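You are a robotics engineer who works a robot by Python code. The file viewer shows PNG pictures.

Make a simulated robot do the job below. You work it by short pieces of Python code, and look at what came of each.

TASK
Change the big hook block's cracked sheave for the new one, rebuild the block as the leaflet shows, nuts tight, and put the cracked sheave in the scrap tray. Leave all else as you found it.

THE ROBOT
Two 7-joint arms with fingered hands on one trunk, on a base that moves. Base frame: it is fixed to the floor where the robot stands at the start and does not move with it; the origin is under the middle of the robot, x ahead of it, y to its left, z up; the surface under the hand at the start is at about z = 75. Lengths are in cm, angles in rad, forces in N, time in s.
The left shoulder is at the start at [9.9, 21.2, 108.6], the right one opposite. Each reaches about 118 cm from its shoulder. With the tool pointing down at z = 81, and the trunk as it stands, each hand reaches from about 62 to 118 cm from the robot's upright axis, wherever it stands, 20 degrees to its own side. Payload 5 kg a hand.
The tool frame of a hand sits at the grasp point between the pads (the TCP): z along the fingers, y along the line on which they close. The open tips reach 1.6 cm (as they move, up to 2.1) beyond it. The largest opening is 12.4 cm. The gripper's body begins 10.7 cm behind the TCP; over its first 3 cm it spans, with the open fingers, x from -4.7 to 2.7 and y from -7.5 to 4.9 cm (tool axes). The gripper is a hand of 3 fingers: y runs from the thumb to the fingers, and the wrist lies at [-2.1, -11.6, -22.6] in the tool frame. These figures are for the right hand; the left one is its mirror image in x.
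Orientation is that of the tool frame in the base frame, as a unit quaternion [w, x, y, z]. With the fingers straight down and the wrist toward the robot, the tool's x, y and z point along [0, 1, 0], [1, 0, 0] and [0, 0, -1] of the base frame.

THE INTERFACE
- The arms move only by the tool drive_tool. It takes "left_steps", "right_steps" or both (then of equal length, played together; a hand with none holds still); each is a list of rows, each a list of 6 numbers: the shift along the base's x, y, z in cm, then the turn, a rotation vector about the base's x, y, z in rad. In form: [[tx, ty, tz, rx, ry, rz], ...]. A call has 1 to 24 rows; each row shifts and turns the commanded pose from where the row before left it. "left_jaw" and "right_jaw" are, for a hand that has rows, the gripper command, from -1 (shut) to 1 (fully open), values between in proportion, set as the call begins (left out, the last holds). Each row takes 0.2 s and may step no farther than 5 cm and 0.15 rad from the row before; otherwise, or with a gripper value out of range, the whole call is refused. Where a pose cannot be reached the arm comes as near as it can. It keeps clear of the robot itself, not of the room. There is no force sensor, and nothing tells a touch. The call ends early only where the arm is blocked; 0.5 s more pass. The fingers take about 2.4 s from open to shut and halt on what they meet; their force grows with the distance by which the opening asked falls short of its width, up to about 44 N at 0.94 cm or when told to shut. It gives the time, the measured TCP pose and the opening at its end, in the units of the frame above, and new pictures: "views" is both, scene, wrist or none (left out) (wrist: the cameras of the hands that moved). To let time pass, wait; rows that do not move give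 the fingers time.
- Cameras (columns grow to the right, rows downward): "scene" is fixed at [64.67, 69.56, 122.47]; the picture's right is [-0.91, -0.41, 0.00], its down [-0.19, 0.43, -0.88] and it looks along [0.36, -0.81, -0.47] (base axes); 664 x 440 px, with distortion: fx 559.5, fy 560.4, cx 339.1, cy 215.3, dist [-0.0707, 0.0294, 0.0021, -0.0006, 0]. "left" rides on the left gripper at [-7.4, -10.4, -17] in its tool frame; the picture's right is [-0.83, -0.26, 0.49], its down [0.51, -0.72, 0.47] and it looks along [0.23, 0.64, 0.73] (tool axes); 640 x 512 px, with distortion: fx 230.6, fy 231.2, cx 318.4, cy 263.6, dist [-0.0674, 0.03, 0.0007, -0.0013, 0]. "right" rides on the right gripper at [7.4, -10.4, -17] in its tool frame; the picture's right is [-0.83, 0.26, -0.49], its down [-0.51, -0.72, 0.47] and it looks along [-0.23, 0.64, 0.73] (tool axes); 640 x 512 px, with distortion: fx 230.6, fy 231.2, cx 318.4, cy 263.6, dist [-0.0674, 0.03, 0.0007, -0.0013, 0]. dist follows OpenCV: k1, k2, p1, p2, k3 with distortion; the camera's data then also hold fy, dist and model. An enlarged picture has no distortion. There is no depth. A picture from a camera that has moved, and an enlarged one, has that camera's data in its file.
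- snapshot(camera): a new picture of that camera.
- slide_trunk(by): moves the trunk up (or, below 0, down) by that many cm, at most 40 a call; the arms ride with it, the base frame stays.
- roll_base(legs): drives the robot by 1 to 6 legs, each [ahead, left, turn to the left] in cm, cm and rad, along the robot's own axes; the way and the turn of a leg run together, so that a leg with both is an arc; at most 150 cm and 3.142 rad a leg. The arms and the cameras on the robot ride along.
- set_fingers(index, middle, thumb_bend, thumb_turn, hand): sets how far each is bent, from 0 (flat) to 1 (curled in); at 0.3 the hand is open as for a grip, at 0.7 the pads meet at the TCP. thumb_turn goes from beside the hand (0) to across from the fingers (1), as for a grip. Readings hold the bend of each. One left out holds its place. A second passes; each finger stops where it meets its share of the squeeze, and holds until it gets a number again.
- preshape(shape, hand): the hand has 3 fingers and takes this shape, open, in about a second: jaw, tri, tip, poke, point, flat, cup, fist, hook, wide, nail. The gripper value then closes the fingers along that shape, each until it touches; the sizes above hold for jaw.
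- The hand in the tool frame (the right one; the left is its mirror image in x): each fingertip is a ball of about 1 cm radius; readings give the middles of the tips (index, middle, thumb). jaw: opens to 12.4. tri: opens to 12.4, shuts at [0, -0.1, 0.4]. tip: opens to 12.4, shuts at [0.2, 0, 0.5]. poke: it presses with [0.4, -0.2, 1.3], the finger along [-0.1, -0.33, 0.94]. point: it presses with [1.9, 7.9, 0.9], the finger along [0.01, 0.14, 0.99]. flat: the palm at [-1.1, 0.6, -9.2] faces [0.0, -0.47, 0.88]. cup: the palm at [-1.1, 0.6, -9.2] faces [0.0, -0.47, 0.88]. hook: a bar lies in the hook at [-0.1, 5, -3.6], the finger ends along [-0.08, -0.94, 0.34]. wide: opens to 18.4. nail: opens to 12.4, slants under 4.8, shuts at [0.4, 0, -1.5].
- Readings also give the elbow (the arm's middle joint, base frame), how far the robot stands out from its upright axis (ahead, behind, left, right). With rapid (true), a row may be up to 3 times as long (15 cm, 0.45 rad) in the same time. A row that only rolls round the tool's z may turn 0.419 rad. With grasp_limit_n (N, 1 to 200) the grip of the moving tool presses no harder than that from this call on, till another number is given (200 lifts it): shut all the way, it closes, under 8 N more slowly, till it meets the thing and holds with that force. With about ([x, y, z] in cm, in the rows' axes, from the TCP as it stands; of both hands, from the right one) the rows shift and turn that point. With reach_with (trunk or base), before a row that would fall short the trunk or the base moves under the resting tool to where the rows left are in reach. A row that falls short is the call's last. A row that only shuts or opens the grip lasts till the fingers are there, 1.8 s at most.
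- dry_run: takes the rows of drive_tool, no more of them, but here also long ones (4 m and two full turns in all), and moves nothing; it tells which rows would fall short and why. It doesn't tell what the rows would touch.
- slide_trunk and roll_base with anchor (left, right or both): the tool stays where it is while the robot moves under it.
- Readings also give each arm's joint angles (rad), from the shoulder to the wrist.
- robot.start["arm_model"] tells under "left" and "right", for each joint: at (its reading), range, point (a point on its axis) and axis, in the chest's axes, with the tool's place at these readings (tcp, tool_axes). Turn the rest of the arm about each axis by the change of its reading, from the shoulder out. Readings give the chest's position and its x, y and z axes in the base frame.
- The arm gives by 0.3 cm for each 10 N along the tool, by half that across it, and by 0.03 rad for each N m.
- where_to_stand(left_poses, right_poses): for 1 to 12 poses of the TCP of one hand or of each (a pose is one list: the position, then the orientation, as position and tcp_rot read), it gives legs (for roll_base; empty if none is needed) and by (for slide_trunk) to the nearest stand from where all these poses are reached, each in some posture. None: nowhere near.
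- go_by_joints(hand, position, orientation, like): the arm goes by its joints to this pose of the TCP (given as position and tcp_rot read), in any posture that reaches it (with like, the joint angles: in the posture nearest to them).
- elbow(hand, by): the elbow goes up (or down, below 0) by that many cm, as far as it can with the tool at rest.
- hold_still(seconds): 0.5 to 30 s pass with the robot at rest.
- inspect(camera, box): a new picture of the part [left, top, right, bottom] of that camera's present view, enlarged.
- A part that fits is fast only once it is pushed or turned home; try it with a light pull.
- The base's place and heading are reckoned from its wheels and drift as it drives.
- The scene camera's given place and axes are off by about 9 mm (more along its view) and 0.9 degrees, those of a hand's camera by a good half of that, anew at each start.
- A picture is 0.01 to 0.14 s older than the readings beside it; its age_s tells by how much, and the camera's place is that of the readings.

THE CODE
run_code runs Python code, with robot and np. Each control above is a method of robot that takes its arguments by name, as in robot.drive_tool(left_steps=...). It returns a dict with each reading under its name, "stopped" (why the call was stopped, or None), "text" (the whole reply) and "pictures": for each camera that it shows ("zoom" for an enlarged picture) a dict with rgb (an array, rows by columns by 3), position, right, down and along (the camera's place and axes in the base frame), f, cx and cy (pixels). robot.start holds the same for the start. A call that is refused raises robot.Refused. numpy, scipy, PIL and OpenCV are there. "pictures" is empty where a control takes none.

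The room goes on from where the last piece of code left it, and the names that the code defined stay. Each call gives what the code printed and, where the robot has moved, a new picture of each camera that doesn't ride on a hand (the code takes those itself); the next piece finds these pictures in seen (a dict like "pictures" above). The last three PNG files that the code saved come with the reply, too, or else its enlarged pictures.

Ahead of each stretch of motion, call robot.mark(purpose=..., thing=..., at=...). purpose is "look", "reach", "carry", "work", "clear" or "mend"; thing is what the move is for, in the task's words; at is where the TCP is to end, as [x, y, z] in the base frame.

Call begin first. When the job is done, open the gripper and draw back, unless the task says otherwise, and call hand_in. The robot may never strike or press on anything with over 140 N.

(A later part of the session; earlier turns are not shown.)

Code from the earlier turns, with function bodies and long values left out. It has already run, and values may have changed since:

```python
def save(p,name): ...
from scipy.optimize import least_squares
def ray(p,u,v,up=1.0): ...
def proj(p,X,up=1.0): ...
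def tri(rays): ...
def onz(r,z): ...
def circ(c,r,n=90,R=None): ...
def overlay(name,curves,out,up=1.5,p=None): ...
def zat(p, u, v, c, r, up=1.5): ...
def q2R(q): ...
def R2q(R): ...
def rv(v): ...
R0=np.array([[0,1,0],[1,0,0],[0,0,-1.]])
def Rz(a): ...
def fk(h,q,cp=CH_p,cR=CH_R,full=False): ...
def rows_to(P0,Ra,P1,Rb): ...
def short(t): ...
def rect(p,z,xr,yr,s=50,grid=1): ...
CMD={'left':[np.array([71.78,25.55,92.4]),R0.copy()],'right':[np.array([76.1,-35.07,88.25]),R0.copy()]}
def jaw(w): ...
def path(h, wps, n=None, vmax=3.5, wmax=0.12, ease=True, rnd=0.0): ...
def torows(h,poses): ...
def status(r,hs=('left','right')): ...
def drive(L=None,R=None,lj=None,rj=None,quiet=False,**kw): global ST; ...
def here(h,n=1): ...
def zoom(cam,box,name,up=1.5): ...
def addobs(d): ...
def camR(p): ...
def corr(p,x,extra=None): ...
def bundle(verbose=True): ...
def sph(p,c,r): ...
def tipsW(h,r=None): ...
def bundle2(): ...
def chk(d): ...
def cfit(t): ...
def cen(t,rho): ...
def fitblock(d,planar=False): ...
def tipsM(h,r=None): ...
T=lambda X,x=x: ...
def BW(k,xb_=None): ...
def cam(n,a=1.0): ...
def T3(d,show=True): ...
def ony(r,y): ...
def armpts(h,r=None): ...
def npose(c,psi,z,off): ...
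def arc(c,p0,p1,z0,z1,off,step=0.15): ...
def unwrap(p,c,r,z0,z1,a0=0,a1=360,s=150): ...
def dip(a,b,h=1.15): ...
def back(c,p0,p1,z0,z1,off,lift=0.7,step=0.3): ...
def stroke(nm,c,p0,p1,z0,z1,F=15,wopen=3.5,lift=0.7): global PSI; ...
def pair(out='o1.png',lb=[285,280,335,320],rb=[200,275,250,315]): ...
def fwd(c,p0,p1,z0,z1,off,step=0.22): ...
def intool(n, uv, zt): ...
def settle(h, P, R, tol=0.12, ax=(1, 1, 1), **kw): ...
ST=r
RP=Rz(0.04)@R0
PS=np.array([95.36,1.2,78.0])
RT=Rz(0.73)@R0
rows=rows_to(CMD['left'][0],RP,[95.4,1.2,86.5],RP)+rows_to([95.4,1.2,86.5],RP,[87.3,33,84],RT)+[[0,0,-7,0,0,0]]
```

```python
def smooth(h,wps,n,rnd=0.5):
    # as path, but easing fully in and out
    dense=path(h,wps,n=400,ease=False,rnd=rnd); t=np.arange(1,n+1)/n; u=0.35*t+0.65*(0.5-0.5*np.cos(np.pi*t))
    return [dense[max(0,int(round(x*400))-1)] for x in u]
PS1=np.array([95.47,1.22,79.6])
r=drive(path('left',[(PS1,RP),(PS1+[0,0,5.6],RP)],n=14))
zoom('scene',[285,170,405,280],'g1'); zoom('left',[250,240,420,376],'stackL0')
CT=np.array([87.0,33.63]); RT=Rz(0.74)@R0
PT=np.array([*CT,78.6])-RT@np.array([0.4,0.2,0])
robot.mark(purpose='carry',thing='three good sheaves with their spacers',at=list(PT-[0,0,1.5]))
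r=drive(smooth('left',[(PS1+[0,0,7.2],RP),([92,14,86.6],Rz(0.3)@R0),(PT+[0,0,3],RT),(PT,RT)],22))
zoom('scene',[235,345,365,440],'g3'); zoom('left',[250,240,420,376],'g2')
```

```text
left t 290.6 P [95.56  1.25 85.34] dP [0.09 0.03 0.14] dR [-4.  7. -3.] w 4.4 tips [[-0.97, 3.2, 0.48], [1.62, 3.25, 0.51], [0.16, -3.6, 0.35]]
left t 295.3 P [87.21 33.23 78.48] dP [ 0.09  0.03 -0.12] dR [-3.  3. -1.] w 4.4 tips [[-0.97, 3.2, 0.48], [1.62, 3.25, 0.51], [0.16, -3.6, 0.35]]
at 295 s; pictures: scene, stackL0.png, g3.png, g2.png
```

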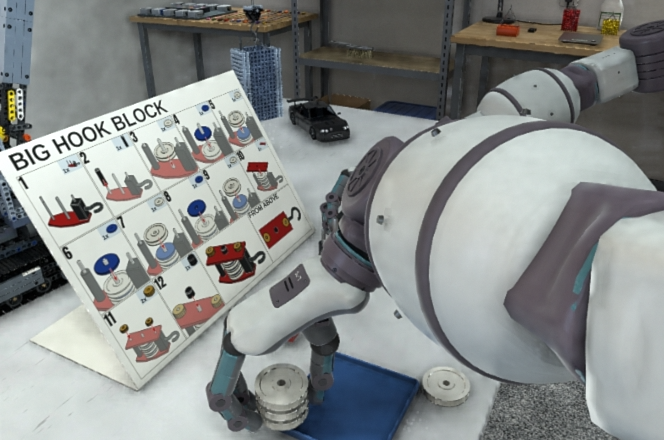

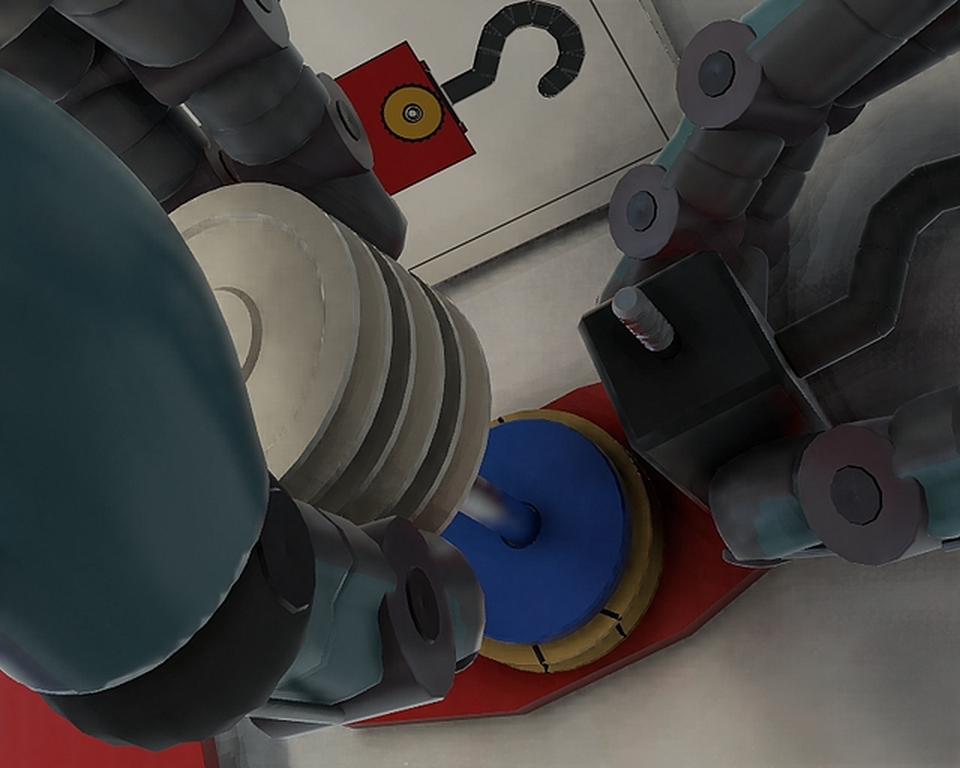

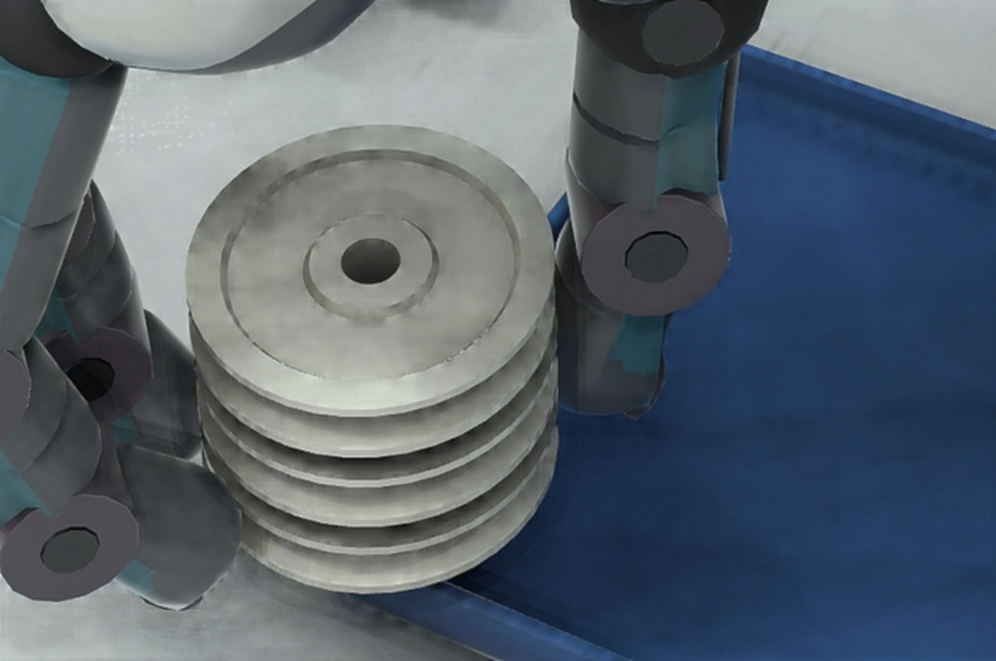

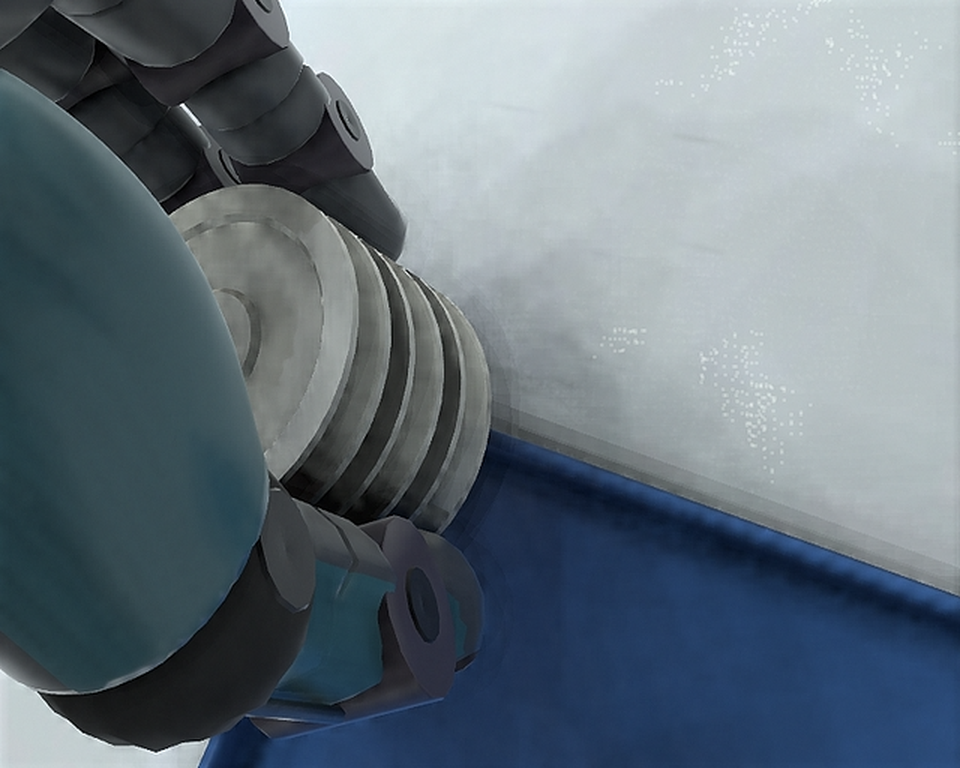

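```python
def fitdisc(items,x0,tilt=False):
    # items: (picture, height above the reference, radius, pixels); fits the reference centre (and tilt)
    rs=[(dz,R_,ray(cam(n),*q,1.5)) for n,dz,R_,pts in items for q in pts]
    def res(x):
        a=rv([x[3],x[4],0])@[0,0,1] if tilt else np.array([0,0,1.]); o_=[]
        for dz,R_,(o,d) in rs:
            c=x[:3]+dz*a; t=((c-o)@a)/(d@a); o_.append(np.linalg.norm(o+t*d-c)-R_)
        return o_
    s=least_squares(res,list(x0)+([0,0] if tilt else []),loss='soft_l1',f_scale=0.05); print('disc',np.round(s.x,3),'rms %.3f'%np.sqrt(np.mean(s.fun**2))); return s.x
it=[('g3',3.8,2.7,[(187,275),(230,177),(385,124),(510,170),(554,255),(500,365),(370,409),(240,370)]),('g3',0,2.7,[(370,594),(270,565),(490,555),(545,490)]),
('g2',3.8,2.7,[(172,210),(245,184),(315,210),(355,300),(335,400),(275,478)]),('g2',0,2.7,[(490,390),(480,460),(445,530),(465,320)])]
x=fitdisc(it,[87,33.6,77.5],True); print('in tool',q2R(ST['left_tcp_rot']).T@(x[:3]-ST['left_position']))
print('rim by left cam',[onz(ray(cam('g2'),*q,1.5),76.05) for q in [(500,440),(950,612),(215,745)]])
```

```text
disc [87.04 33.58 77.62 -0.05 -0.04] rms 0.070
in tool [0.37 0.11 0.86]
rim by left cam [array([87.68, 31.52, 76.05]), array([87.24, 24.1 , 76.05]), array([81.3 , 34.74, 76.05])]
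at 295 s; pictures: none, as the robot has not moved
```

```python
fitdisc(it[:2],[87,33.6,77.5],True);fitdisc(it[2:],[87,33.6,77.5],True)
PT2=PT-[0,0,1.55]
r=drive(path('left',[(PT2,RT)],n=5))
zoom('scene',[235,355,355,440],'g1')
robot.mark(purpose='clear',thing='three good sheaves with their spacers',at=list(PT2+[0,0,8]))
r=drive(here('left',1),lj=5.4); r=drive(here('left',1),lj=7.0)
zoom('scene',[235,355,355,440],'g3'); zoom('left',[250,240,420,376],'stackL')
```

```text
disc [86.74 34.25 78.3  -0.02 -0.06] rms 0.038
disc [86.8  33.19 78.1  -0.06 -0.02] rms 0.038
left t 296.6 P [87.25 33.17 77.1 ] dP [ 0.13 -0.03  0.05] dR [-3.  3. -1.] w 4.42 tips [[-0.97, 3.2, 0.48], [1.62, 3.25, 0.51], [0.16, -3.6, 0.35]]
left t 298.0 P [87.24 33.19 77.06] dP [ 0.12 -0.01  0.01] dR [-4.  2. -1.] w 5.34 tips [[-0.93, 3.7, 0.5], [1.5, 3.72, 0.52], [-0.11, -3.83, 0.45]]
left t 298.8 P [87.25 33.18 77.06] dP [ 0.13 -0.02  0.01] dR [-4.  2. -1.] w 6.7 tips [[-0.89, 4.46, 0.51], [1.6, 4.43, 0.61], [0.0, -4.51, 0.31]]
at 299 s; pictures: scene, g1.png, g3.png, stackL.png
```

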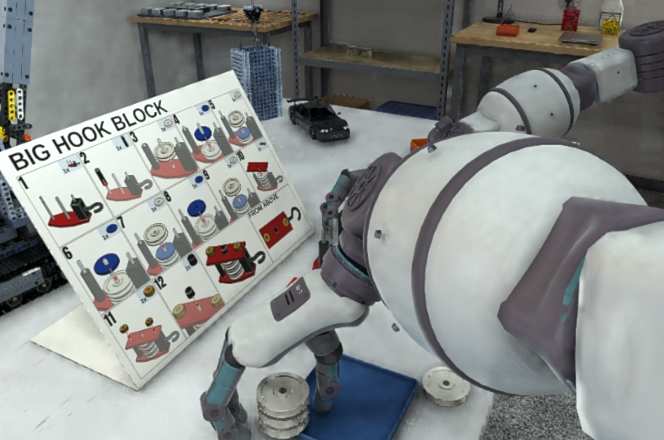

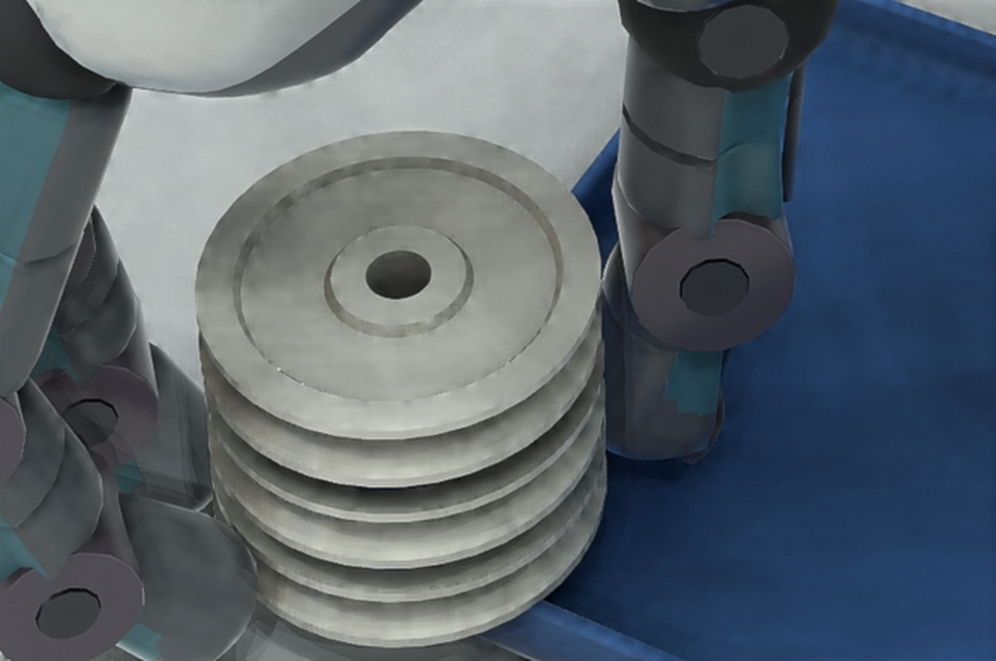

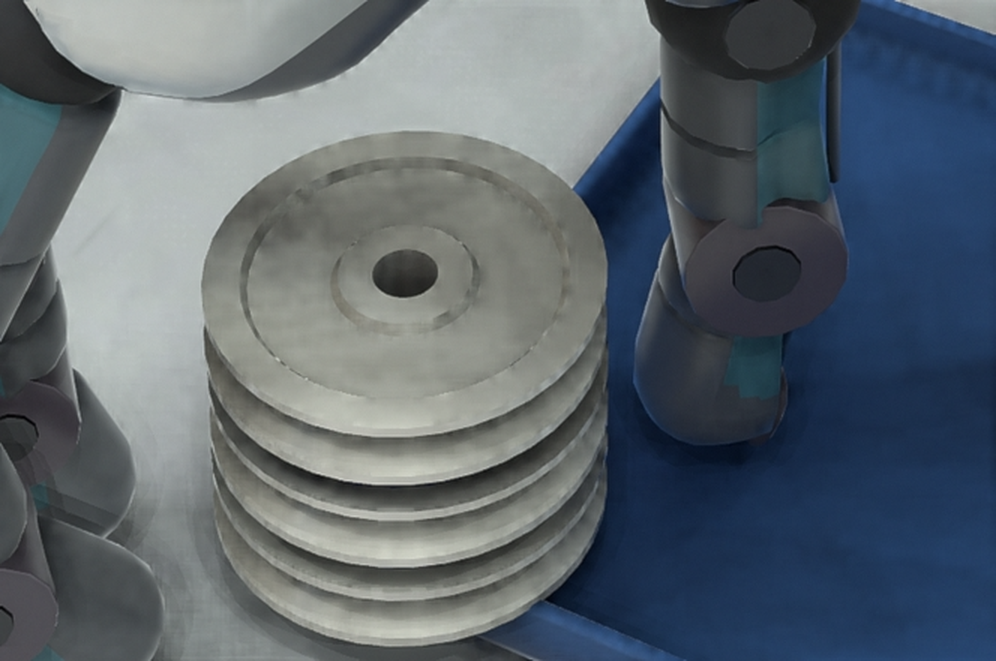

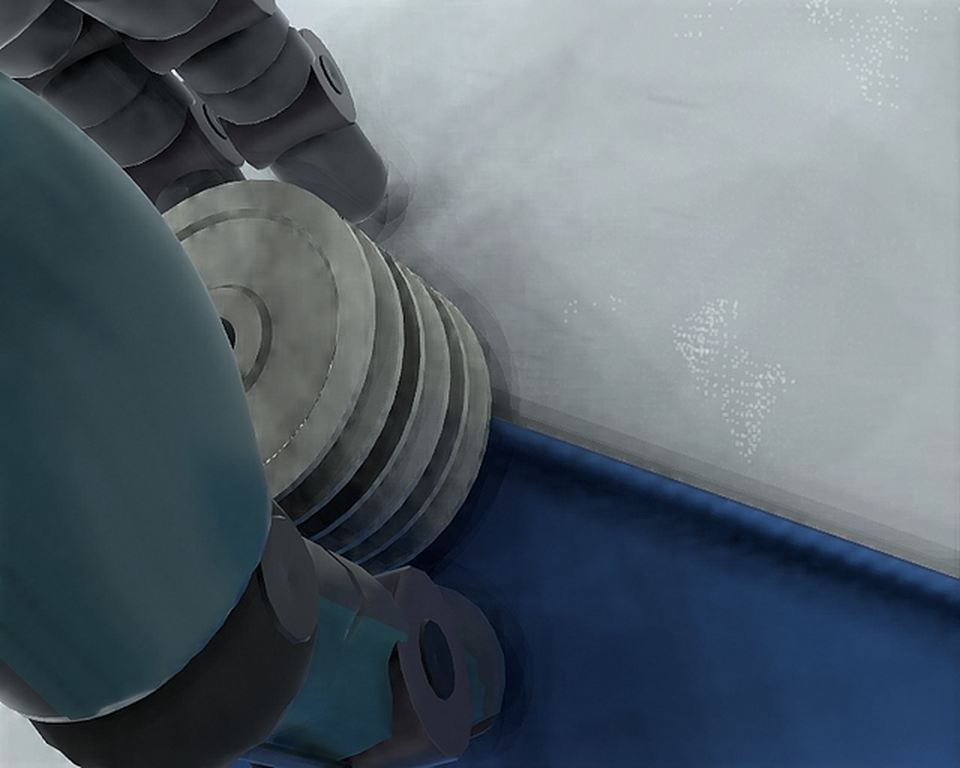

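```python
fitdisc([('stackL0',0,2.33,[(540,419),(600,450),(626,520),(605,600),(540,643),(490,636)])],[95.5,1.6,76.97])
def fitR(n,z,pts):
    P=np.array([onz(ray(cam(n),*q,1.5),z)[:2] for q in pts]); s=least_squares(lambda x:np.linalg.norm(P-x[:2],axis=1)-x[2],[*P.mean(0),2.5]); print(n,s.x,'rms %.3f'%np.sqrt(np.mean(s.fun**2))); return s.x
fitR('stackL0',76.97,[(540,419),(600,450),(626,520),(605,600),(540,643),(490,636)])
robot.mark(purpose='reach',thing='lowest blue spacer',at=[95.5,2.05,84.5])
r=drive(path('left',[(PT2+[0,0,7.5],RT),([91,20,86.5],Rz(0.4)@R0)],n=9,rnd=0.5))
r=robot.preshape(shape='nail',hand='left'); ST=r
r=drive(path('left',[([95.5,2.05,86.5],RP)],n=8),lj=5.8)
r=drive(path('left',[([95.5,2.05,84.0],RP)],n=2),lj=5.1)
zoom('left',[240,250,440,410],'g1');zoom('right',[160,215,380,391],'g2');zoom('scene',[280,180,400,290],'g3')
```

```text
disc [95.39  1.67 77.06] rms 0.034
stackL0 [95.43  1.69  2.33] rms 0.034
left t 301.1 P [91.15 19.98 86.46] dP [ 0.15 -0.02 -0.04] dR [-1.  3.  4.] w 6.75 tips [[-0.89, 4.46, 0.51], [1.6, 4.43, 0.61], [0.0, -4.51, 0.31]]
left t 304.2 P [95.57  1.93 86.49] dP [ 0.07 -0.12 -0.01] dR [-0.  3.  5.] w 5.88 tips [[-0.21, 3.4, -0.49], [1.21, -0.42, -6.15], [-0.14, -3.39, -0.82]]
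left t 305.1 P [95.64  2.14 83.91] dP [ 0.14  0.09 -0.09] dR [-1. -1.  4.] w 5.39 tips [[-0.28, 3.18, -0.95], [1.35, -0.37, -5.95], [-0.21, -3.22, -1.13]]
at 305 s; pictures: scene, g1.png, g2.png, g3.png
```

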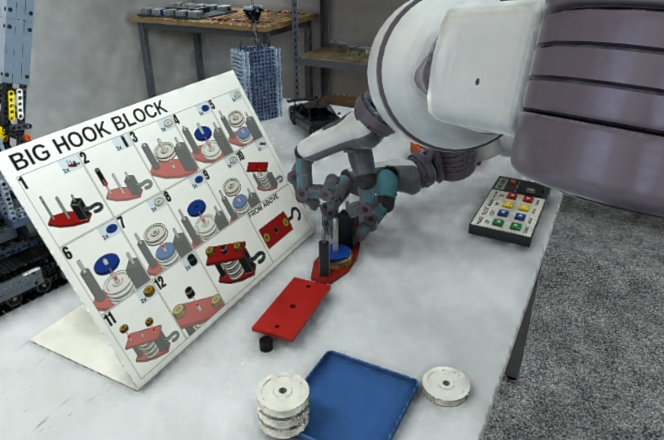

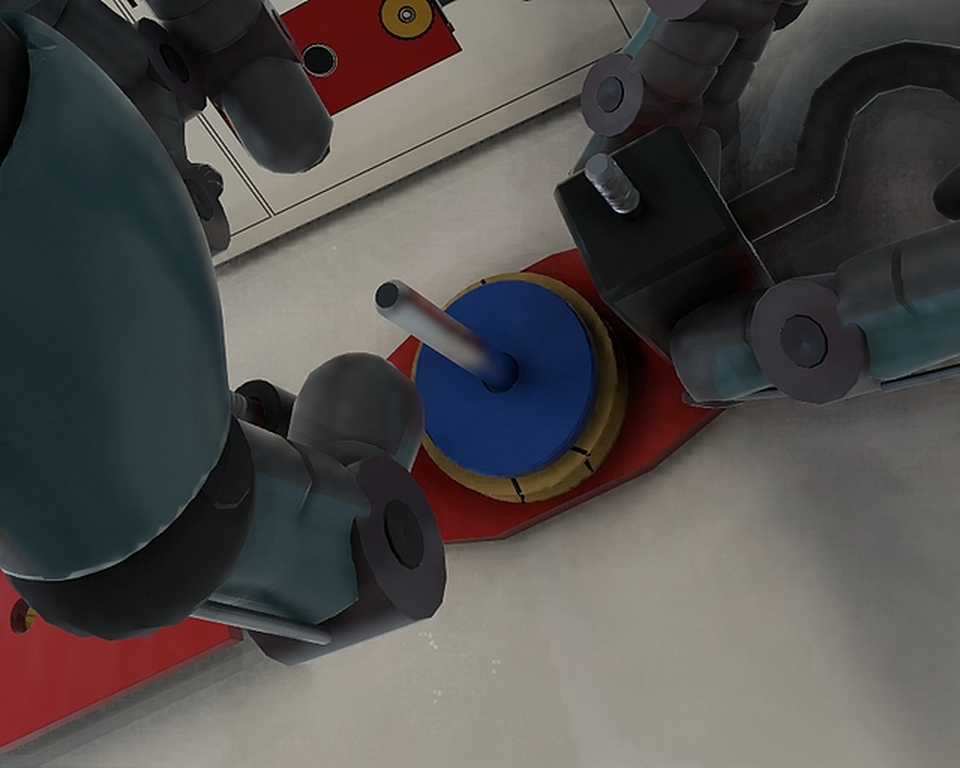

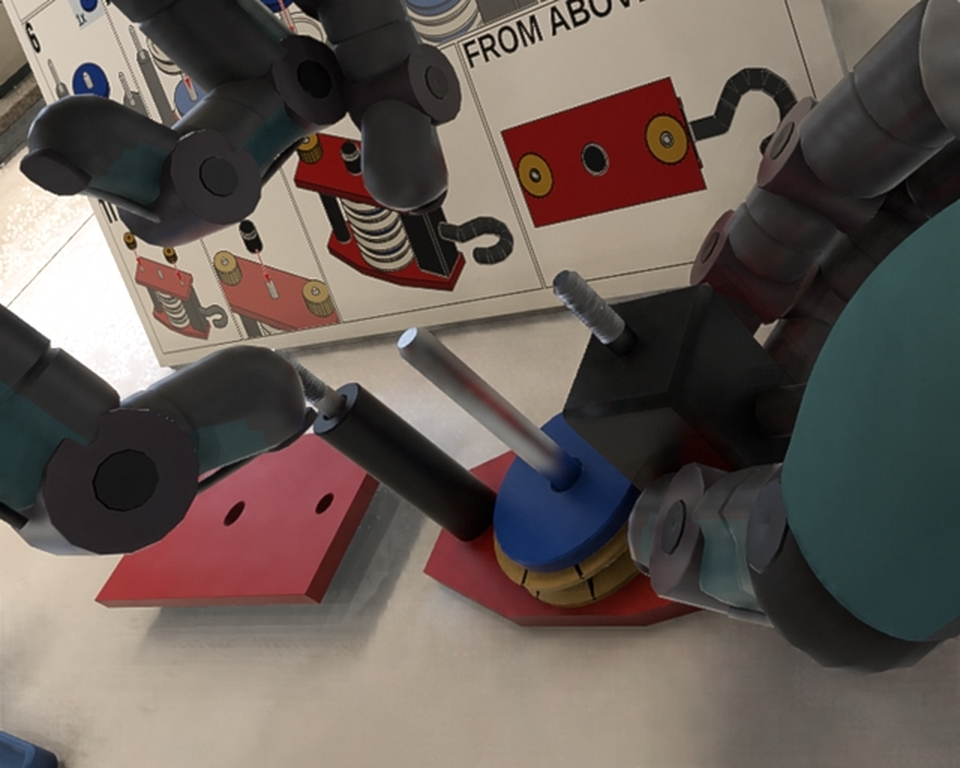

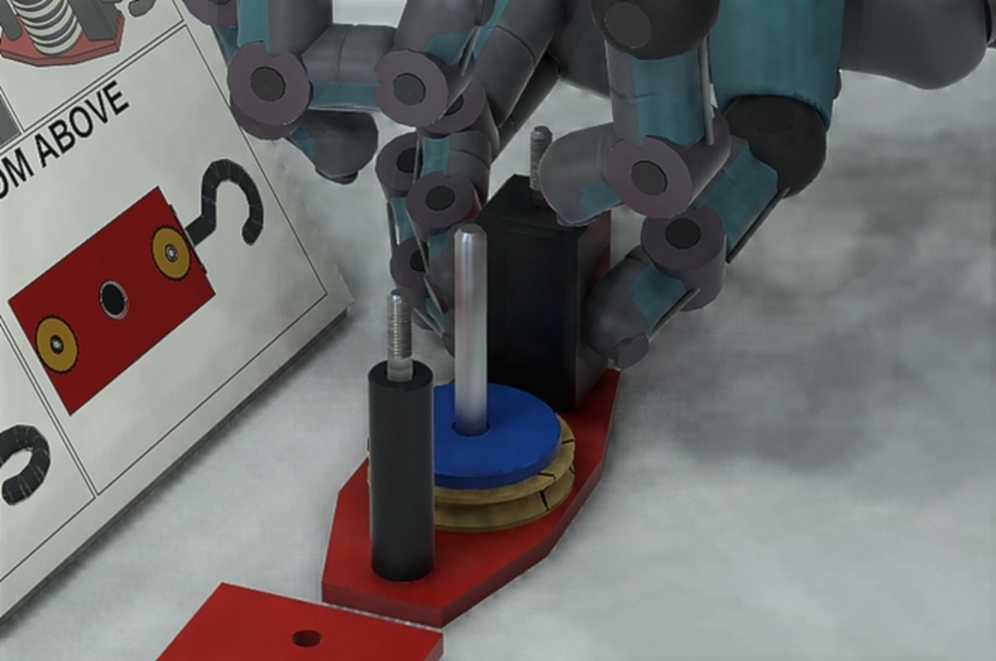

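```python
zoom('left',[275,260,365,360],'g1');zoom('right',[200,240,300,330],'g2');zoom('scene',[310,190,375,233],'g3')
print(tipsM('left'))
```

```text
[[98.83  2.   84.86]
 [95.2   3.48 89.86]
 [92.43  1.79 85.04]]
at 305 s; pictures: g1.png, g2.png, g3.png
```

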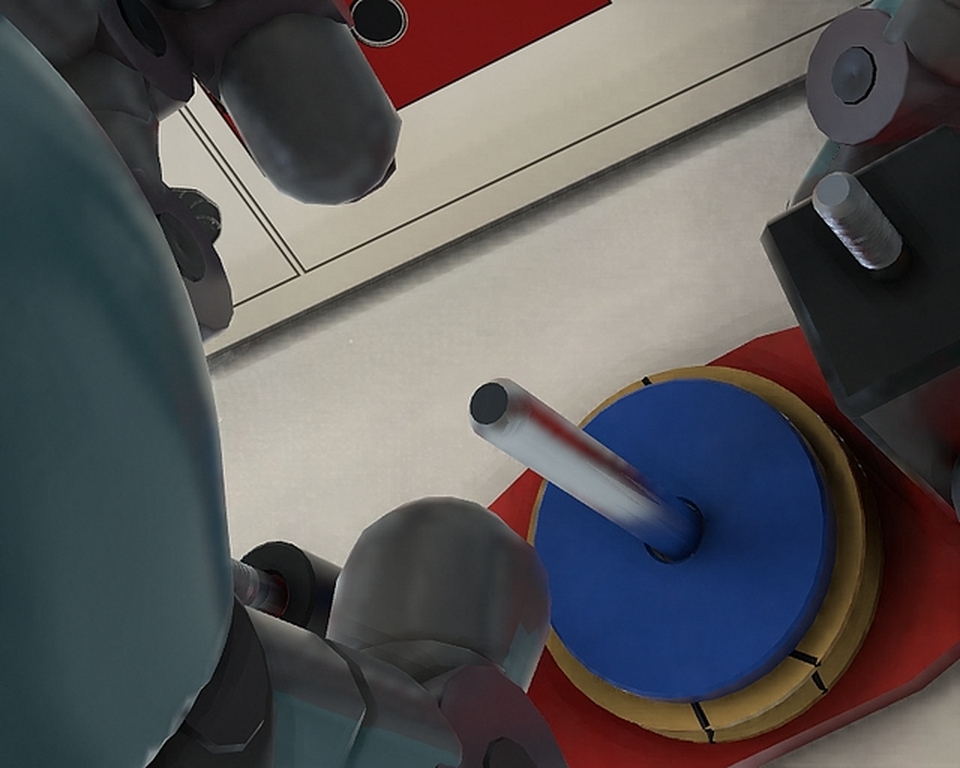

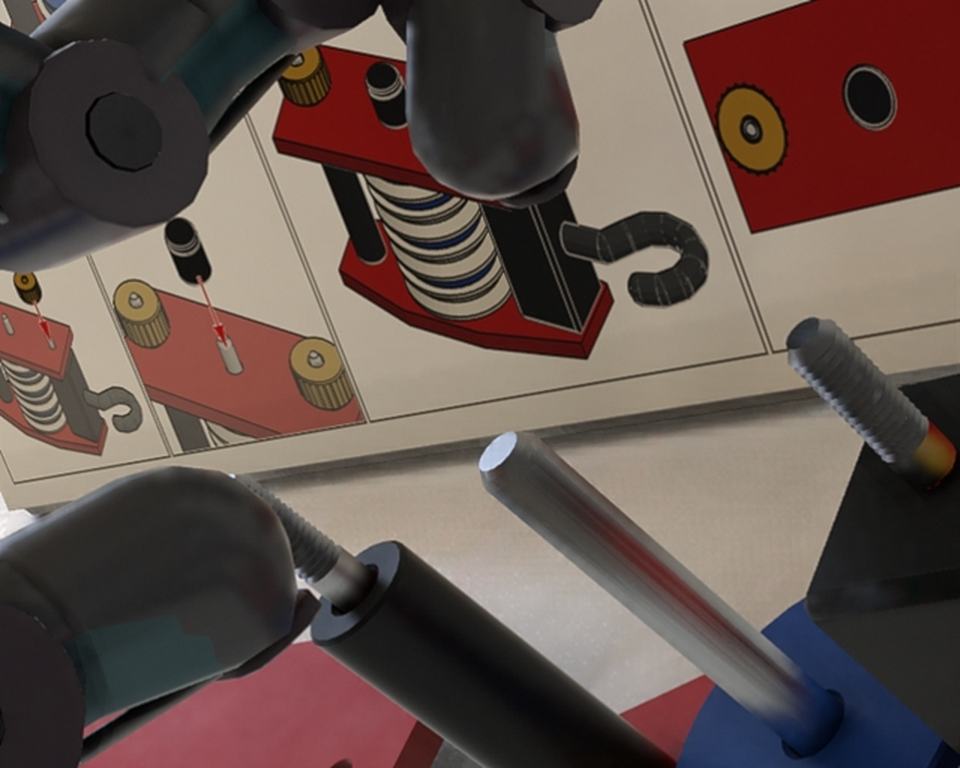

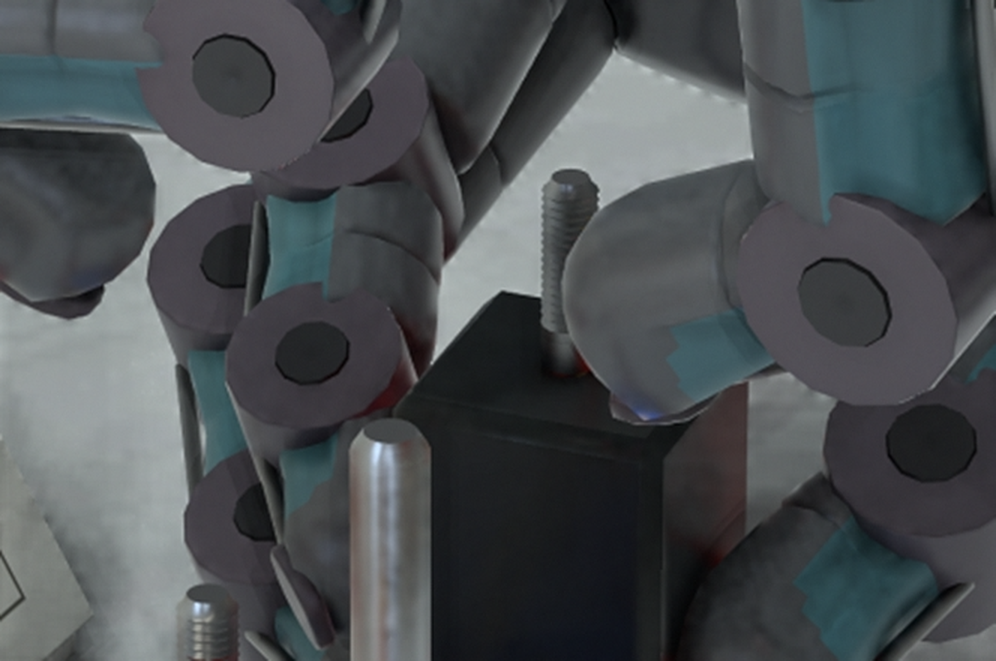

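```python
ax_=T3({'g1':(489,403),'g2':(498,451),'g3':(390,431)})
i_=T3({'g1':(374,188),'g2':(545,197),'g3':(92,302)}); t_=T3({'g2':(314,603),'g3':(614,408)})
Rt=q2R(ST['left_tcp_rot']); Pt=np.array(ST['left_position'])
print('tool',Rt.T@(i_-Pt),Rt.T@(t_-Pt),Rt.T@(ax_-Pt))
m=T3({'g1':(186,246),'g2':(124,131)}); print('middle DIP inner face',Rt.T@(m-Pt))
print('thumb pad end',ony(ray(cam('g3'),563,290,1.5),1.8),'index pad end',ony(ray(cam('g3'),157,190,1.5),1.8))
```

```text
[95.63  1.53 82.76] [0.11 0.09 0.04]
[98.73  1.9  83.71] [0.16 0.13 0.05]
[93.18  1.62 83.63] [0.01 0.01]
tool [-0.37  3.07  0.2 ] [-0.41 -2.48  0.28] [-0.61 -0.04  1.15]
[96.14  2.46 87.71] [0.08 0.08]
middle DIP inner face [ 0.29  0.52 -3.8 ]
thumb pad end [93.65  1.8  84.91] index pad end [98.02  1.8  85.11]
at 305 s; pictures: none, as the robot has not moved
```

```python
Px=np.array([95.25,1.87,77.1])
robot.mark(purpose='reach',thing='lowest blue spacer',at=[95.25,1.87,76.35])
r=drive(path('left',[([95.25,1.87,83.0],RP),(Px,RP)],n=8,rnd=0.1))
zoom('scene',[305,235,375,282],'g1')
r=drive(path('left',[(Px-[0,0,0.68],RP)],n=3),lj=4.5)
zoom('scene',[305,235,375,282],'g3');zoom('right',[225,295,335,383],'g2')
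```

```text
left t 307.1 P [95.37  1.87 77.08] dP [ 0.12  0.   -0.02] dR [-1.  1.  4.] w 5.14 tips [[-0.27, 3.59, -1.17], [1.33, -0.33, -5.69], [-0.24, -3.64, -1.36]]
left t 308.1 P [95.36  1.91 76.5 ] dP [0.11 0.04 0.08] dR [-1. -1.  2.] w 4.5 tips [[-0.4, 3.27, -1.49], [1.33, -0.33, -5.69], [-0.14, -3.36, -1.71]]
at 308 s; pictures: scene, g1.png, g3.png, g2.png
```

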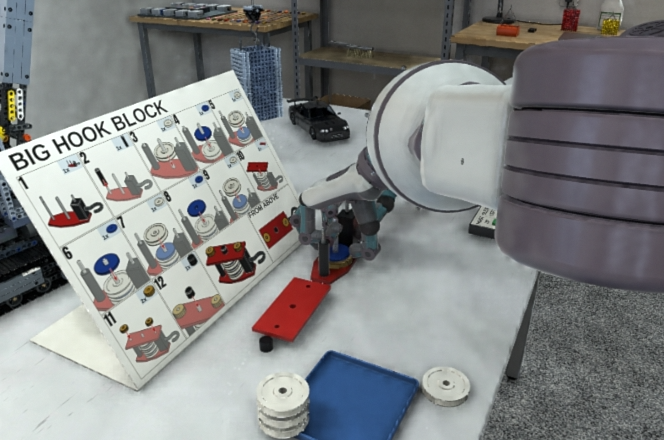

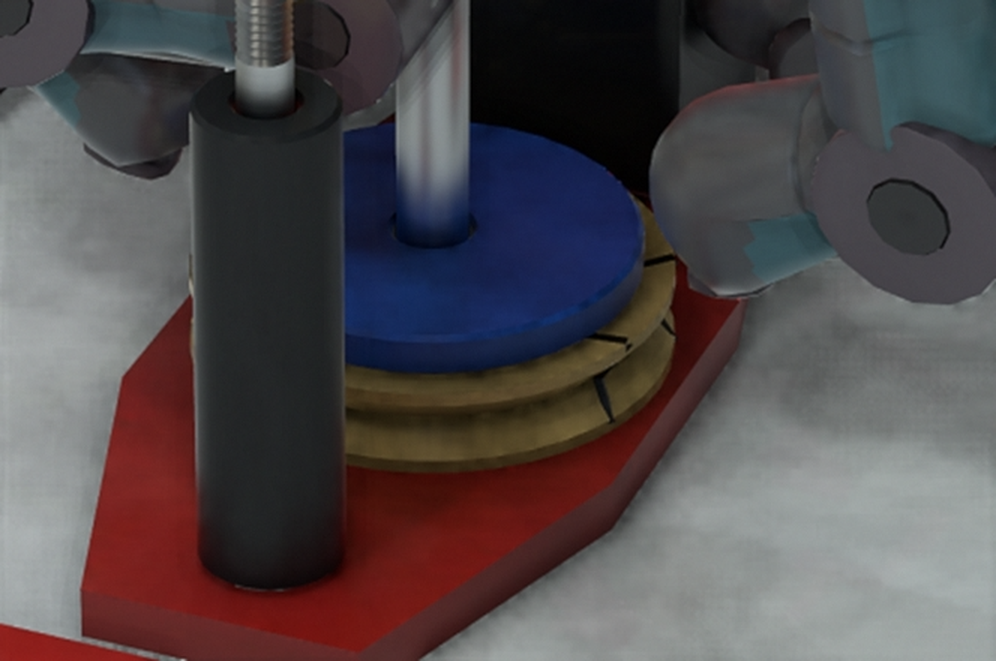

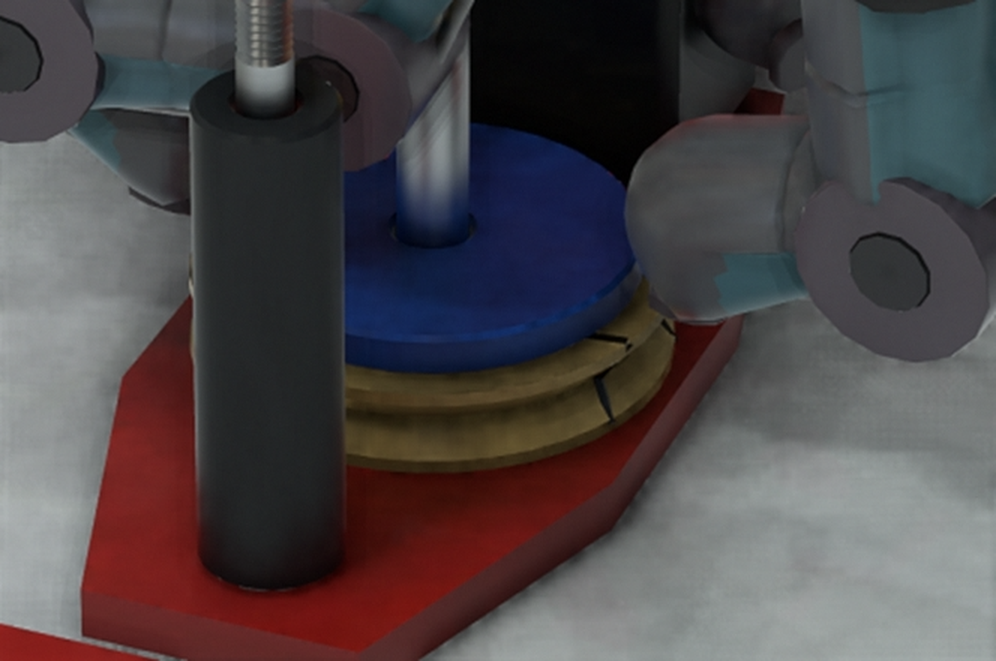

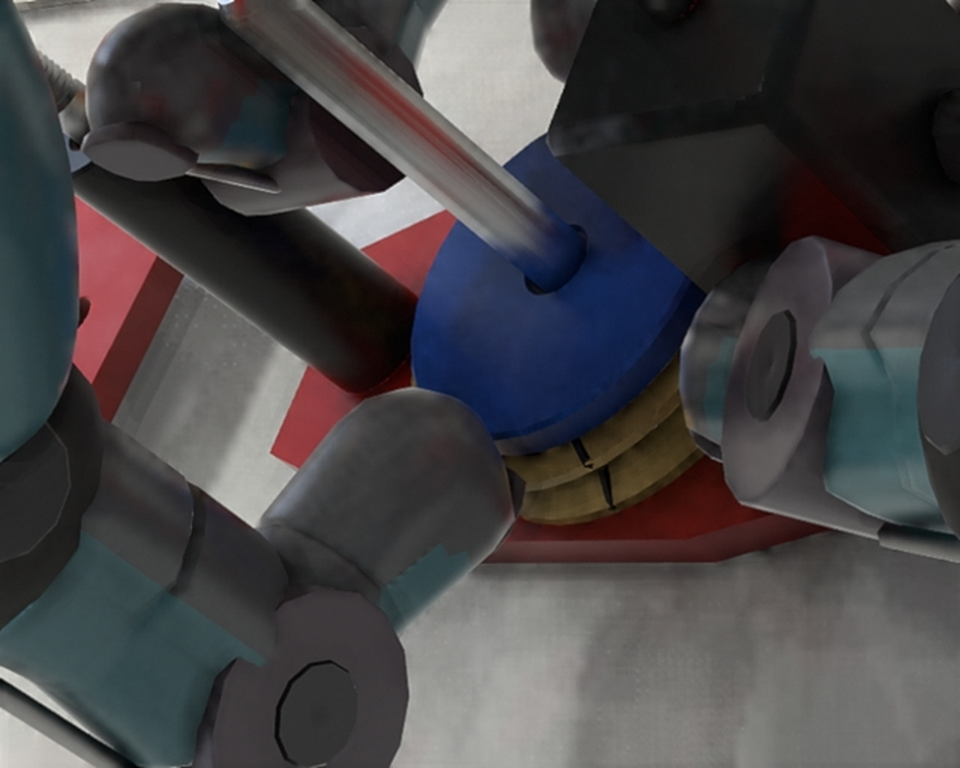

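```python
t_=T3({'g3':(654,302),'g2':(522,485)}); print(ony(ray(cam('g3'),654,302,1.5),1.6))
dz=np.clip(t_[2]-76.5,0,0.45); Px2=CMD['left'][0]-[-0.08,0,dz]
r=drive(path('left',[(Px2,RP)],n=2))
robot.mark(purpose='carry',thing='lowest blue spacer',at=list(Px2+[0,0,8]))
r=drive(here('left',1),lj=0,grasp_limit_n=5)
zoom('scene',[305,235,375,282],'g1')
r=drive(path('left',[(Px2+[0,0,0.9],RP)],n=2))
zoom('scene',[305,235,375,282],'g3');zoom('right',[225,295,335,383],'g2')
```

```text
[93.1   1.23 76.41] [0.03 0.03]
[92.97  1.6  76.67]
left t 308.5 P [95.51  1.8  76.38] dP [ 0.18 -0.07 -0.04] dR [-3. -0.  5.] w 4.54 tips [[-0.4, 3.27, -1.49], [1.33, -0.33, -5.69], [-0.14, -3.36, -1.71]]
left t 309.6 P [95.49  1.78 76.41] dP [ 0.16 -0.09 -0.01] dR [-1. -1.  2.] w 3.76 tips [[-0.36, 2.96, -1.43], [1.31, -0.38, -6.2], [-0.31, -3.02, -1.56]]
left t 310.4 P [95.37  1.93 77.26] dP [ 0.04  0.06 -0.06] dR [-1.  1.  5.] w 3.74 tips [[-0.36, 2.96, -1.43], [1.31, -0.43, -6.8], [-0.31, -3.02, -1.56]]
at 310 s; pictures: scene, g1.png, g3.png, g2.png
```

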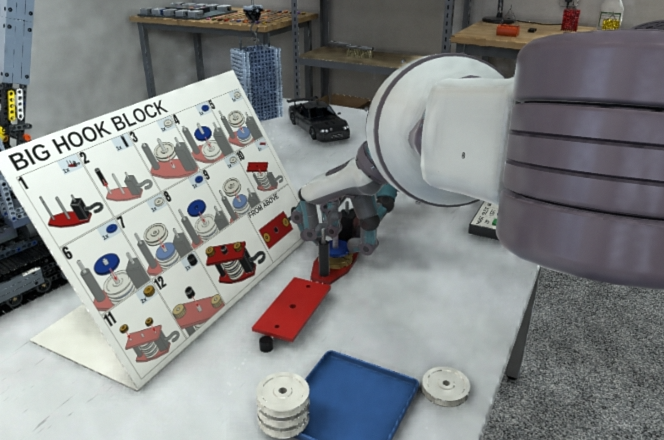

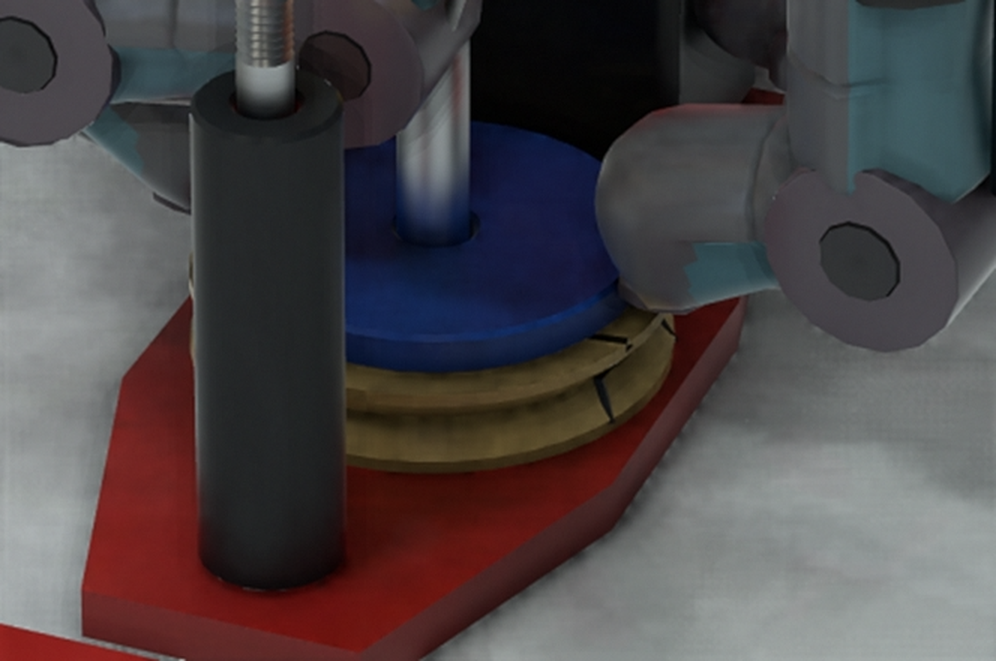

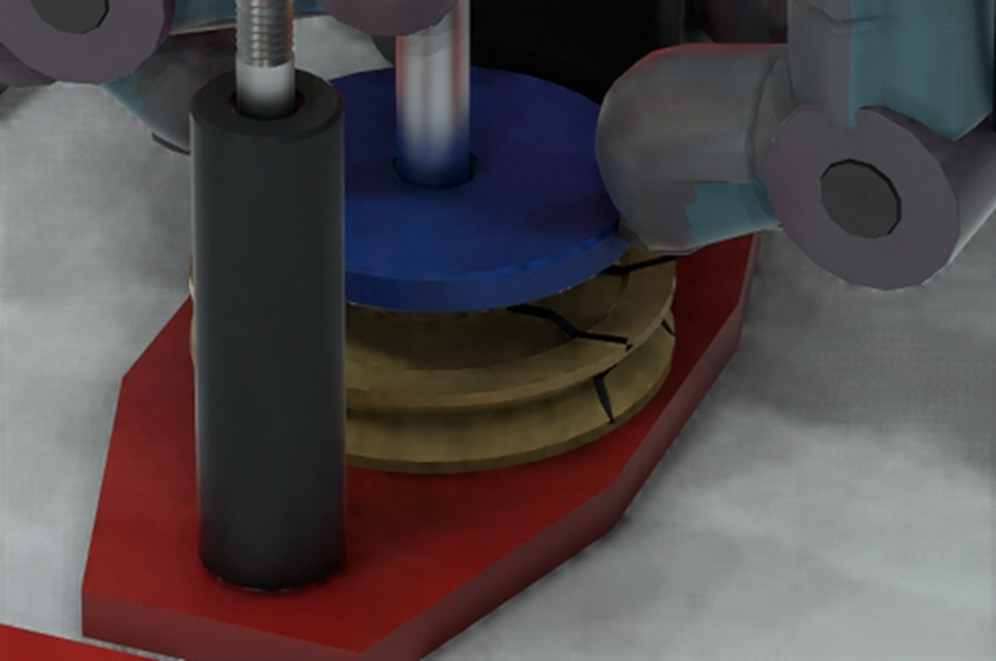

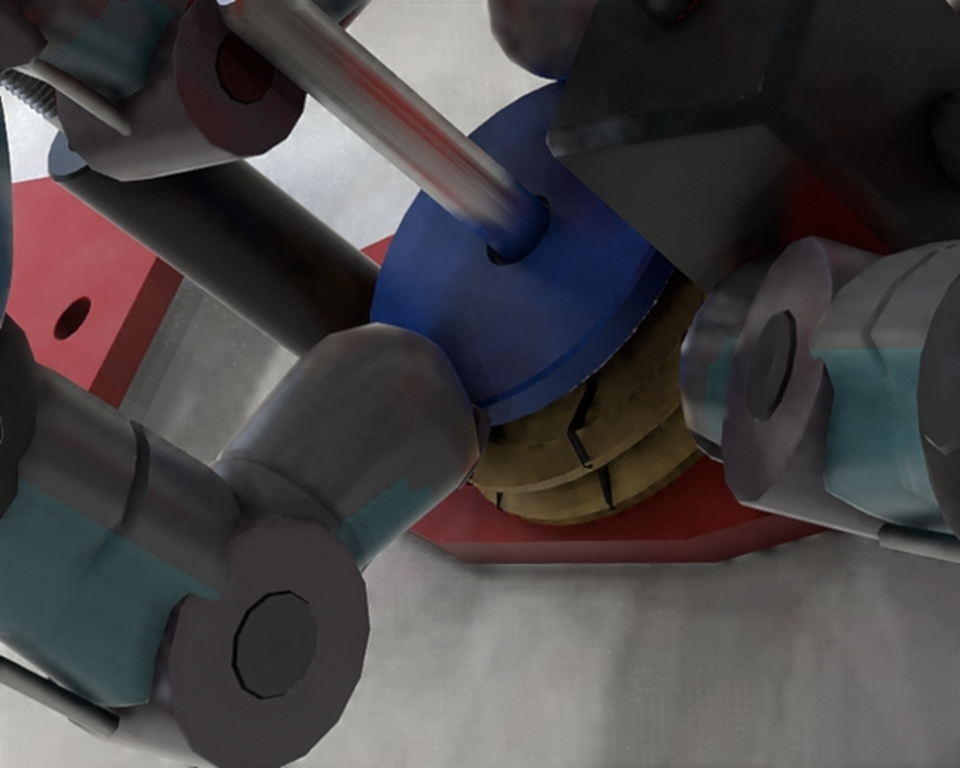

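```python
SPx=Px2.copy()
r=drive(path('left',[(Px2+[0,0,7.3],RP)],n=9))
zoom('left',[250,250,400,370],'spL0'); zoom('scene',[300,195,390,255],'g1')
PSp=np.array([83.5,11.5,74.95])
robot.mark(purpose='carry',thing='lowest blue spacer',at=list(PSp))
r=drive(smooth('left',[(Px2+[0,0,8.3],RP),([90,4.5,84.3],RP),(PSp+[0,0,3.5],RP),(PSp+[0,0,0.6],RP)],13))
zoom('left',[250,250,400,370],'g2'); zoom('scene',[330,270,440,343],'g3')
```

```text
left t 312.7 P [95.46  2.   83.66] dP [ 0.13  0.13 -0.06] dR [-3. -0.  4.] w 3.73 tips [[-0.36, 2.96, -1.43], [1.31, -0.43, -6.8], [-0.31, -3.02, -1.56]]
left t 315.7 P [83.62 11.6  75.43] dP [ 0.12  0.1  -0.12] dR [-0.  8.  5.] w 3.73 tips [[-0.36, 2.96, -1.43], [1.2, -0.4, -6.9], [-0.31, -3.02, -1.56]]
at 316 s; pictures: scene, g1.png, g2.png, g3.png
```

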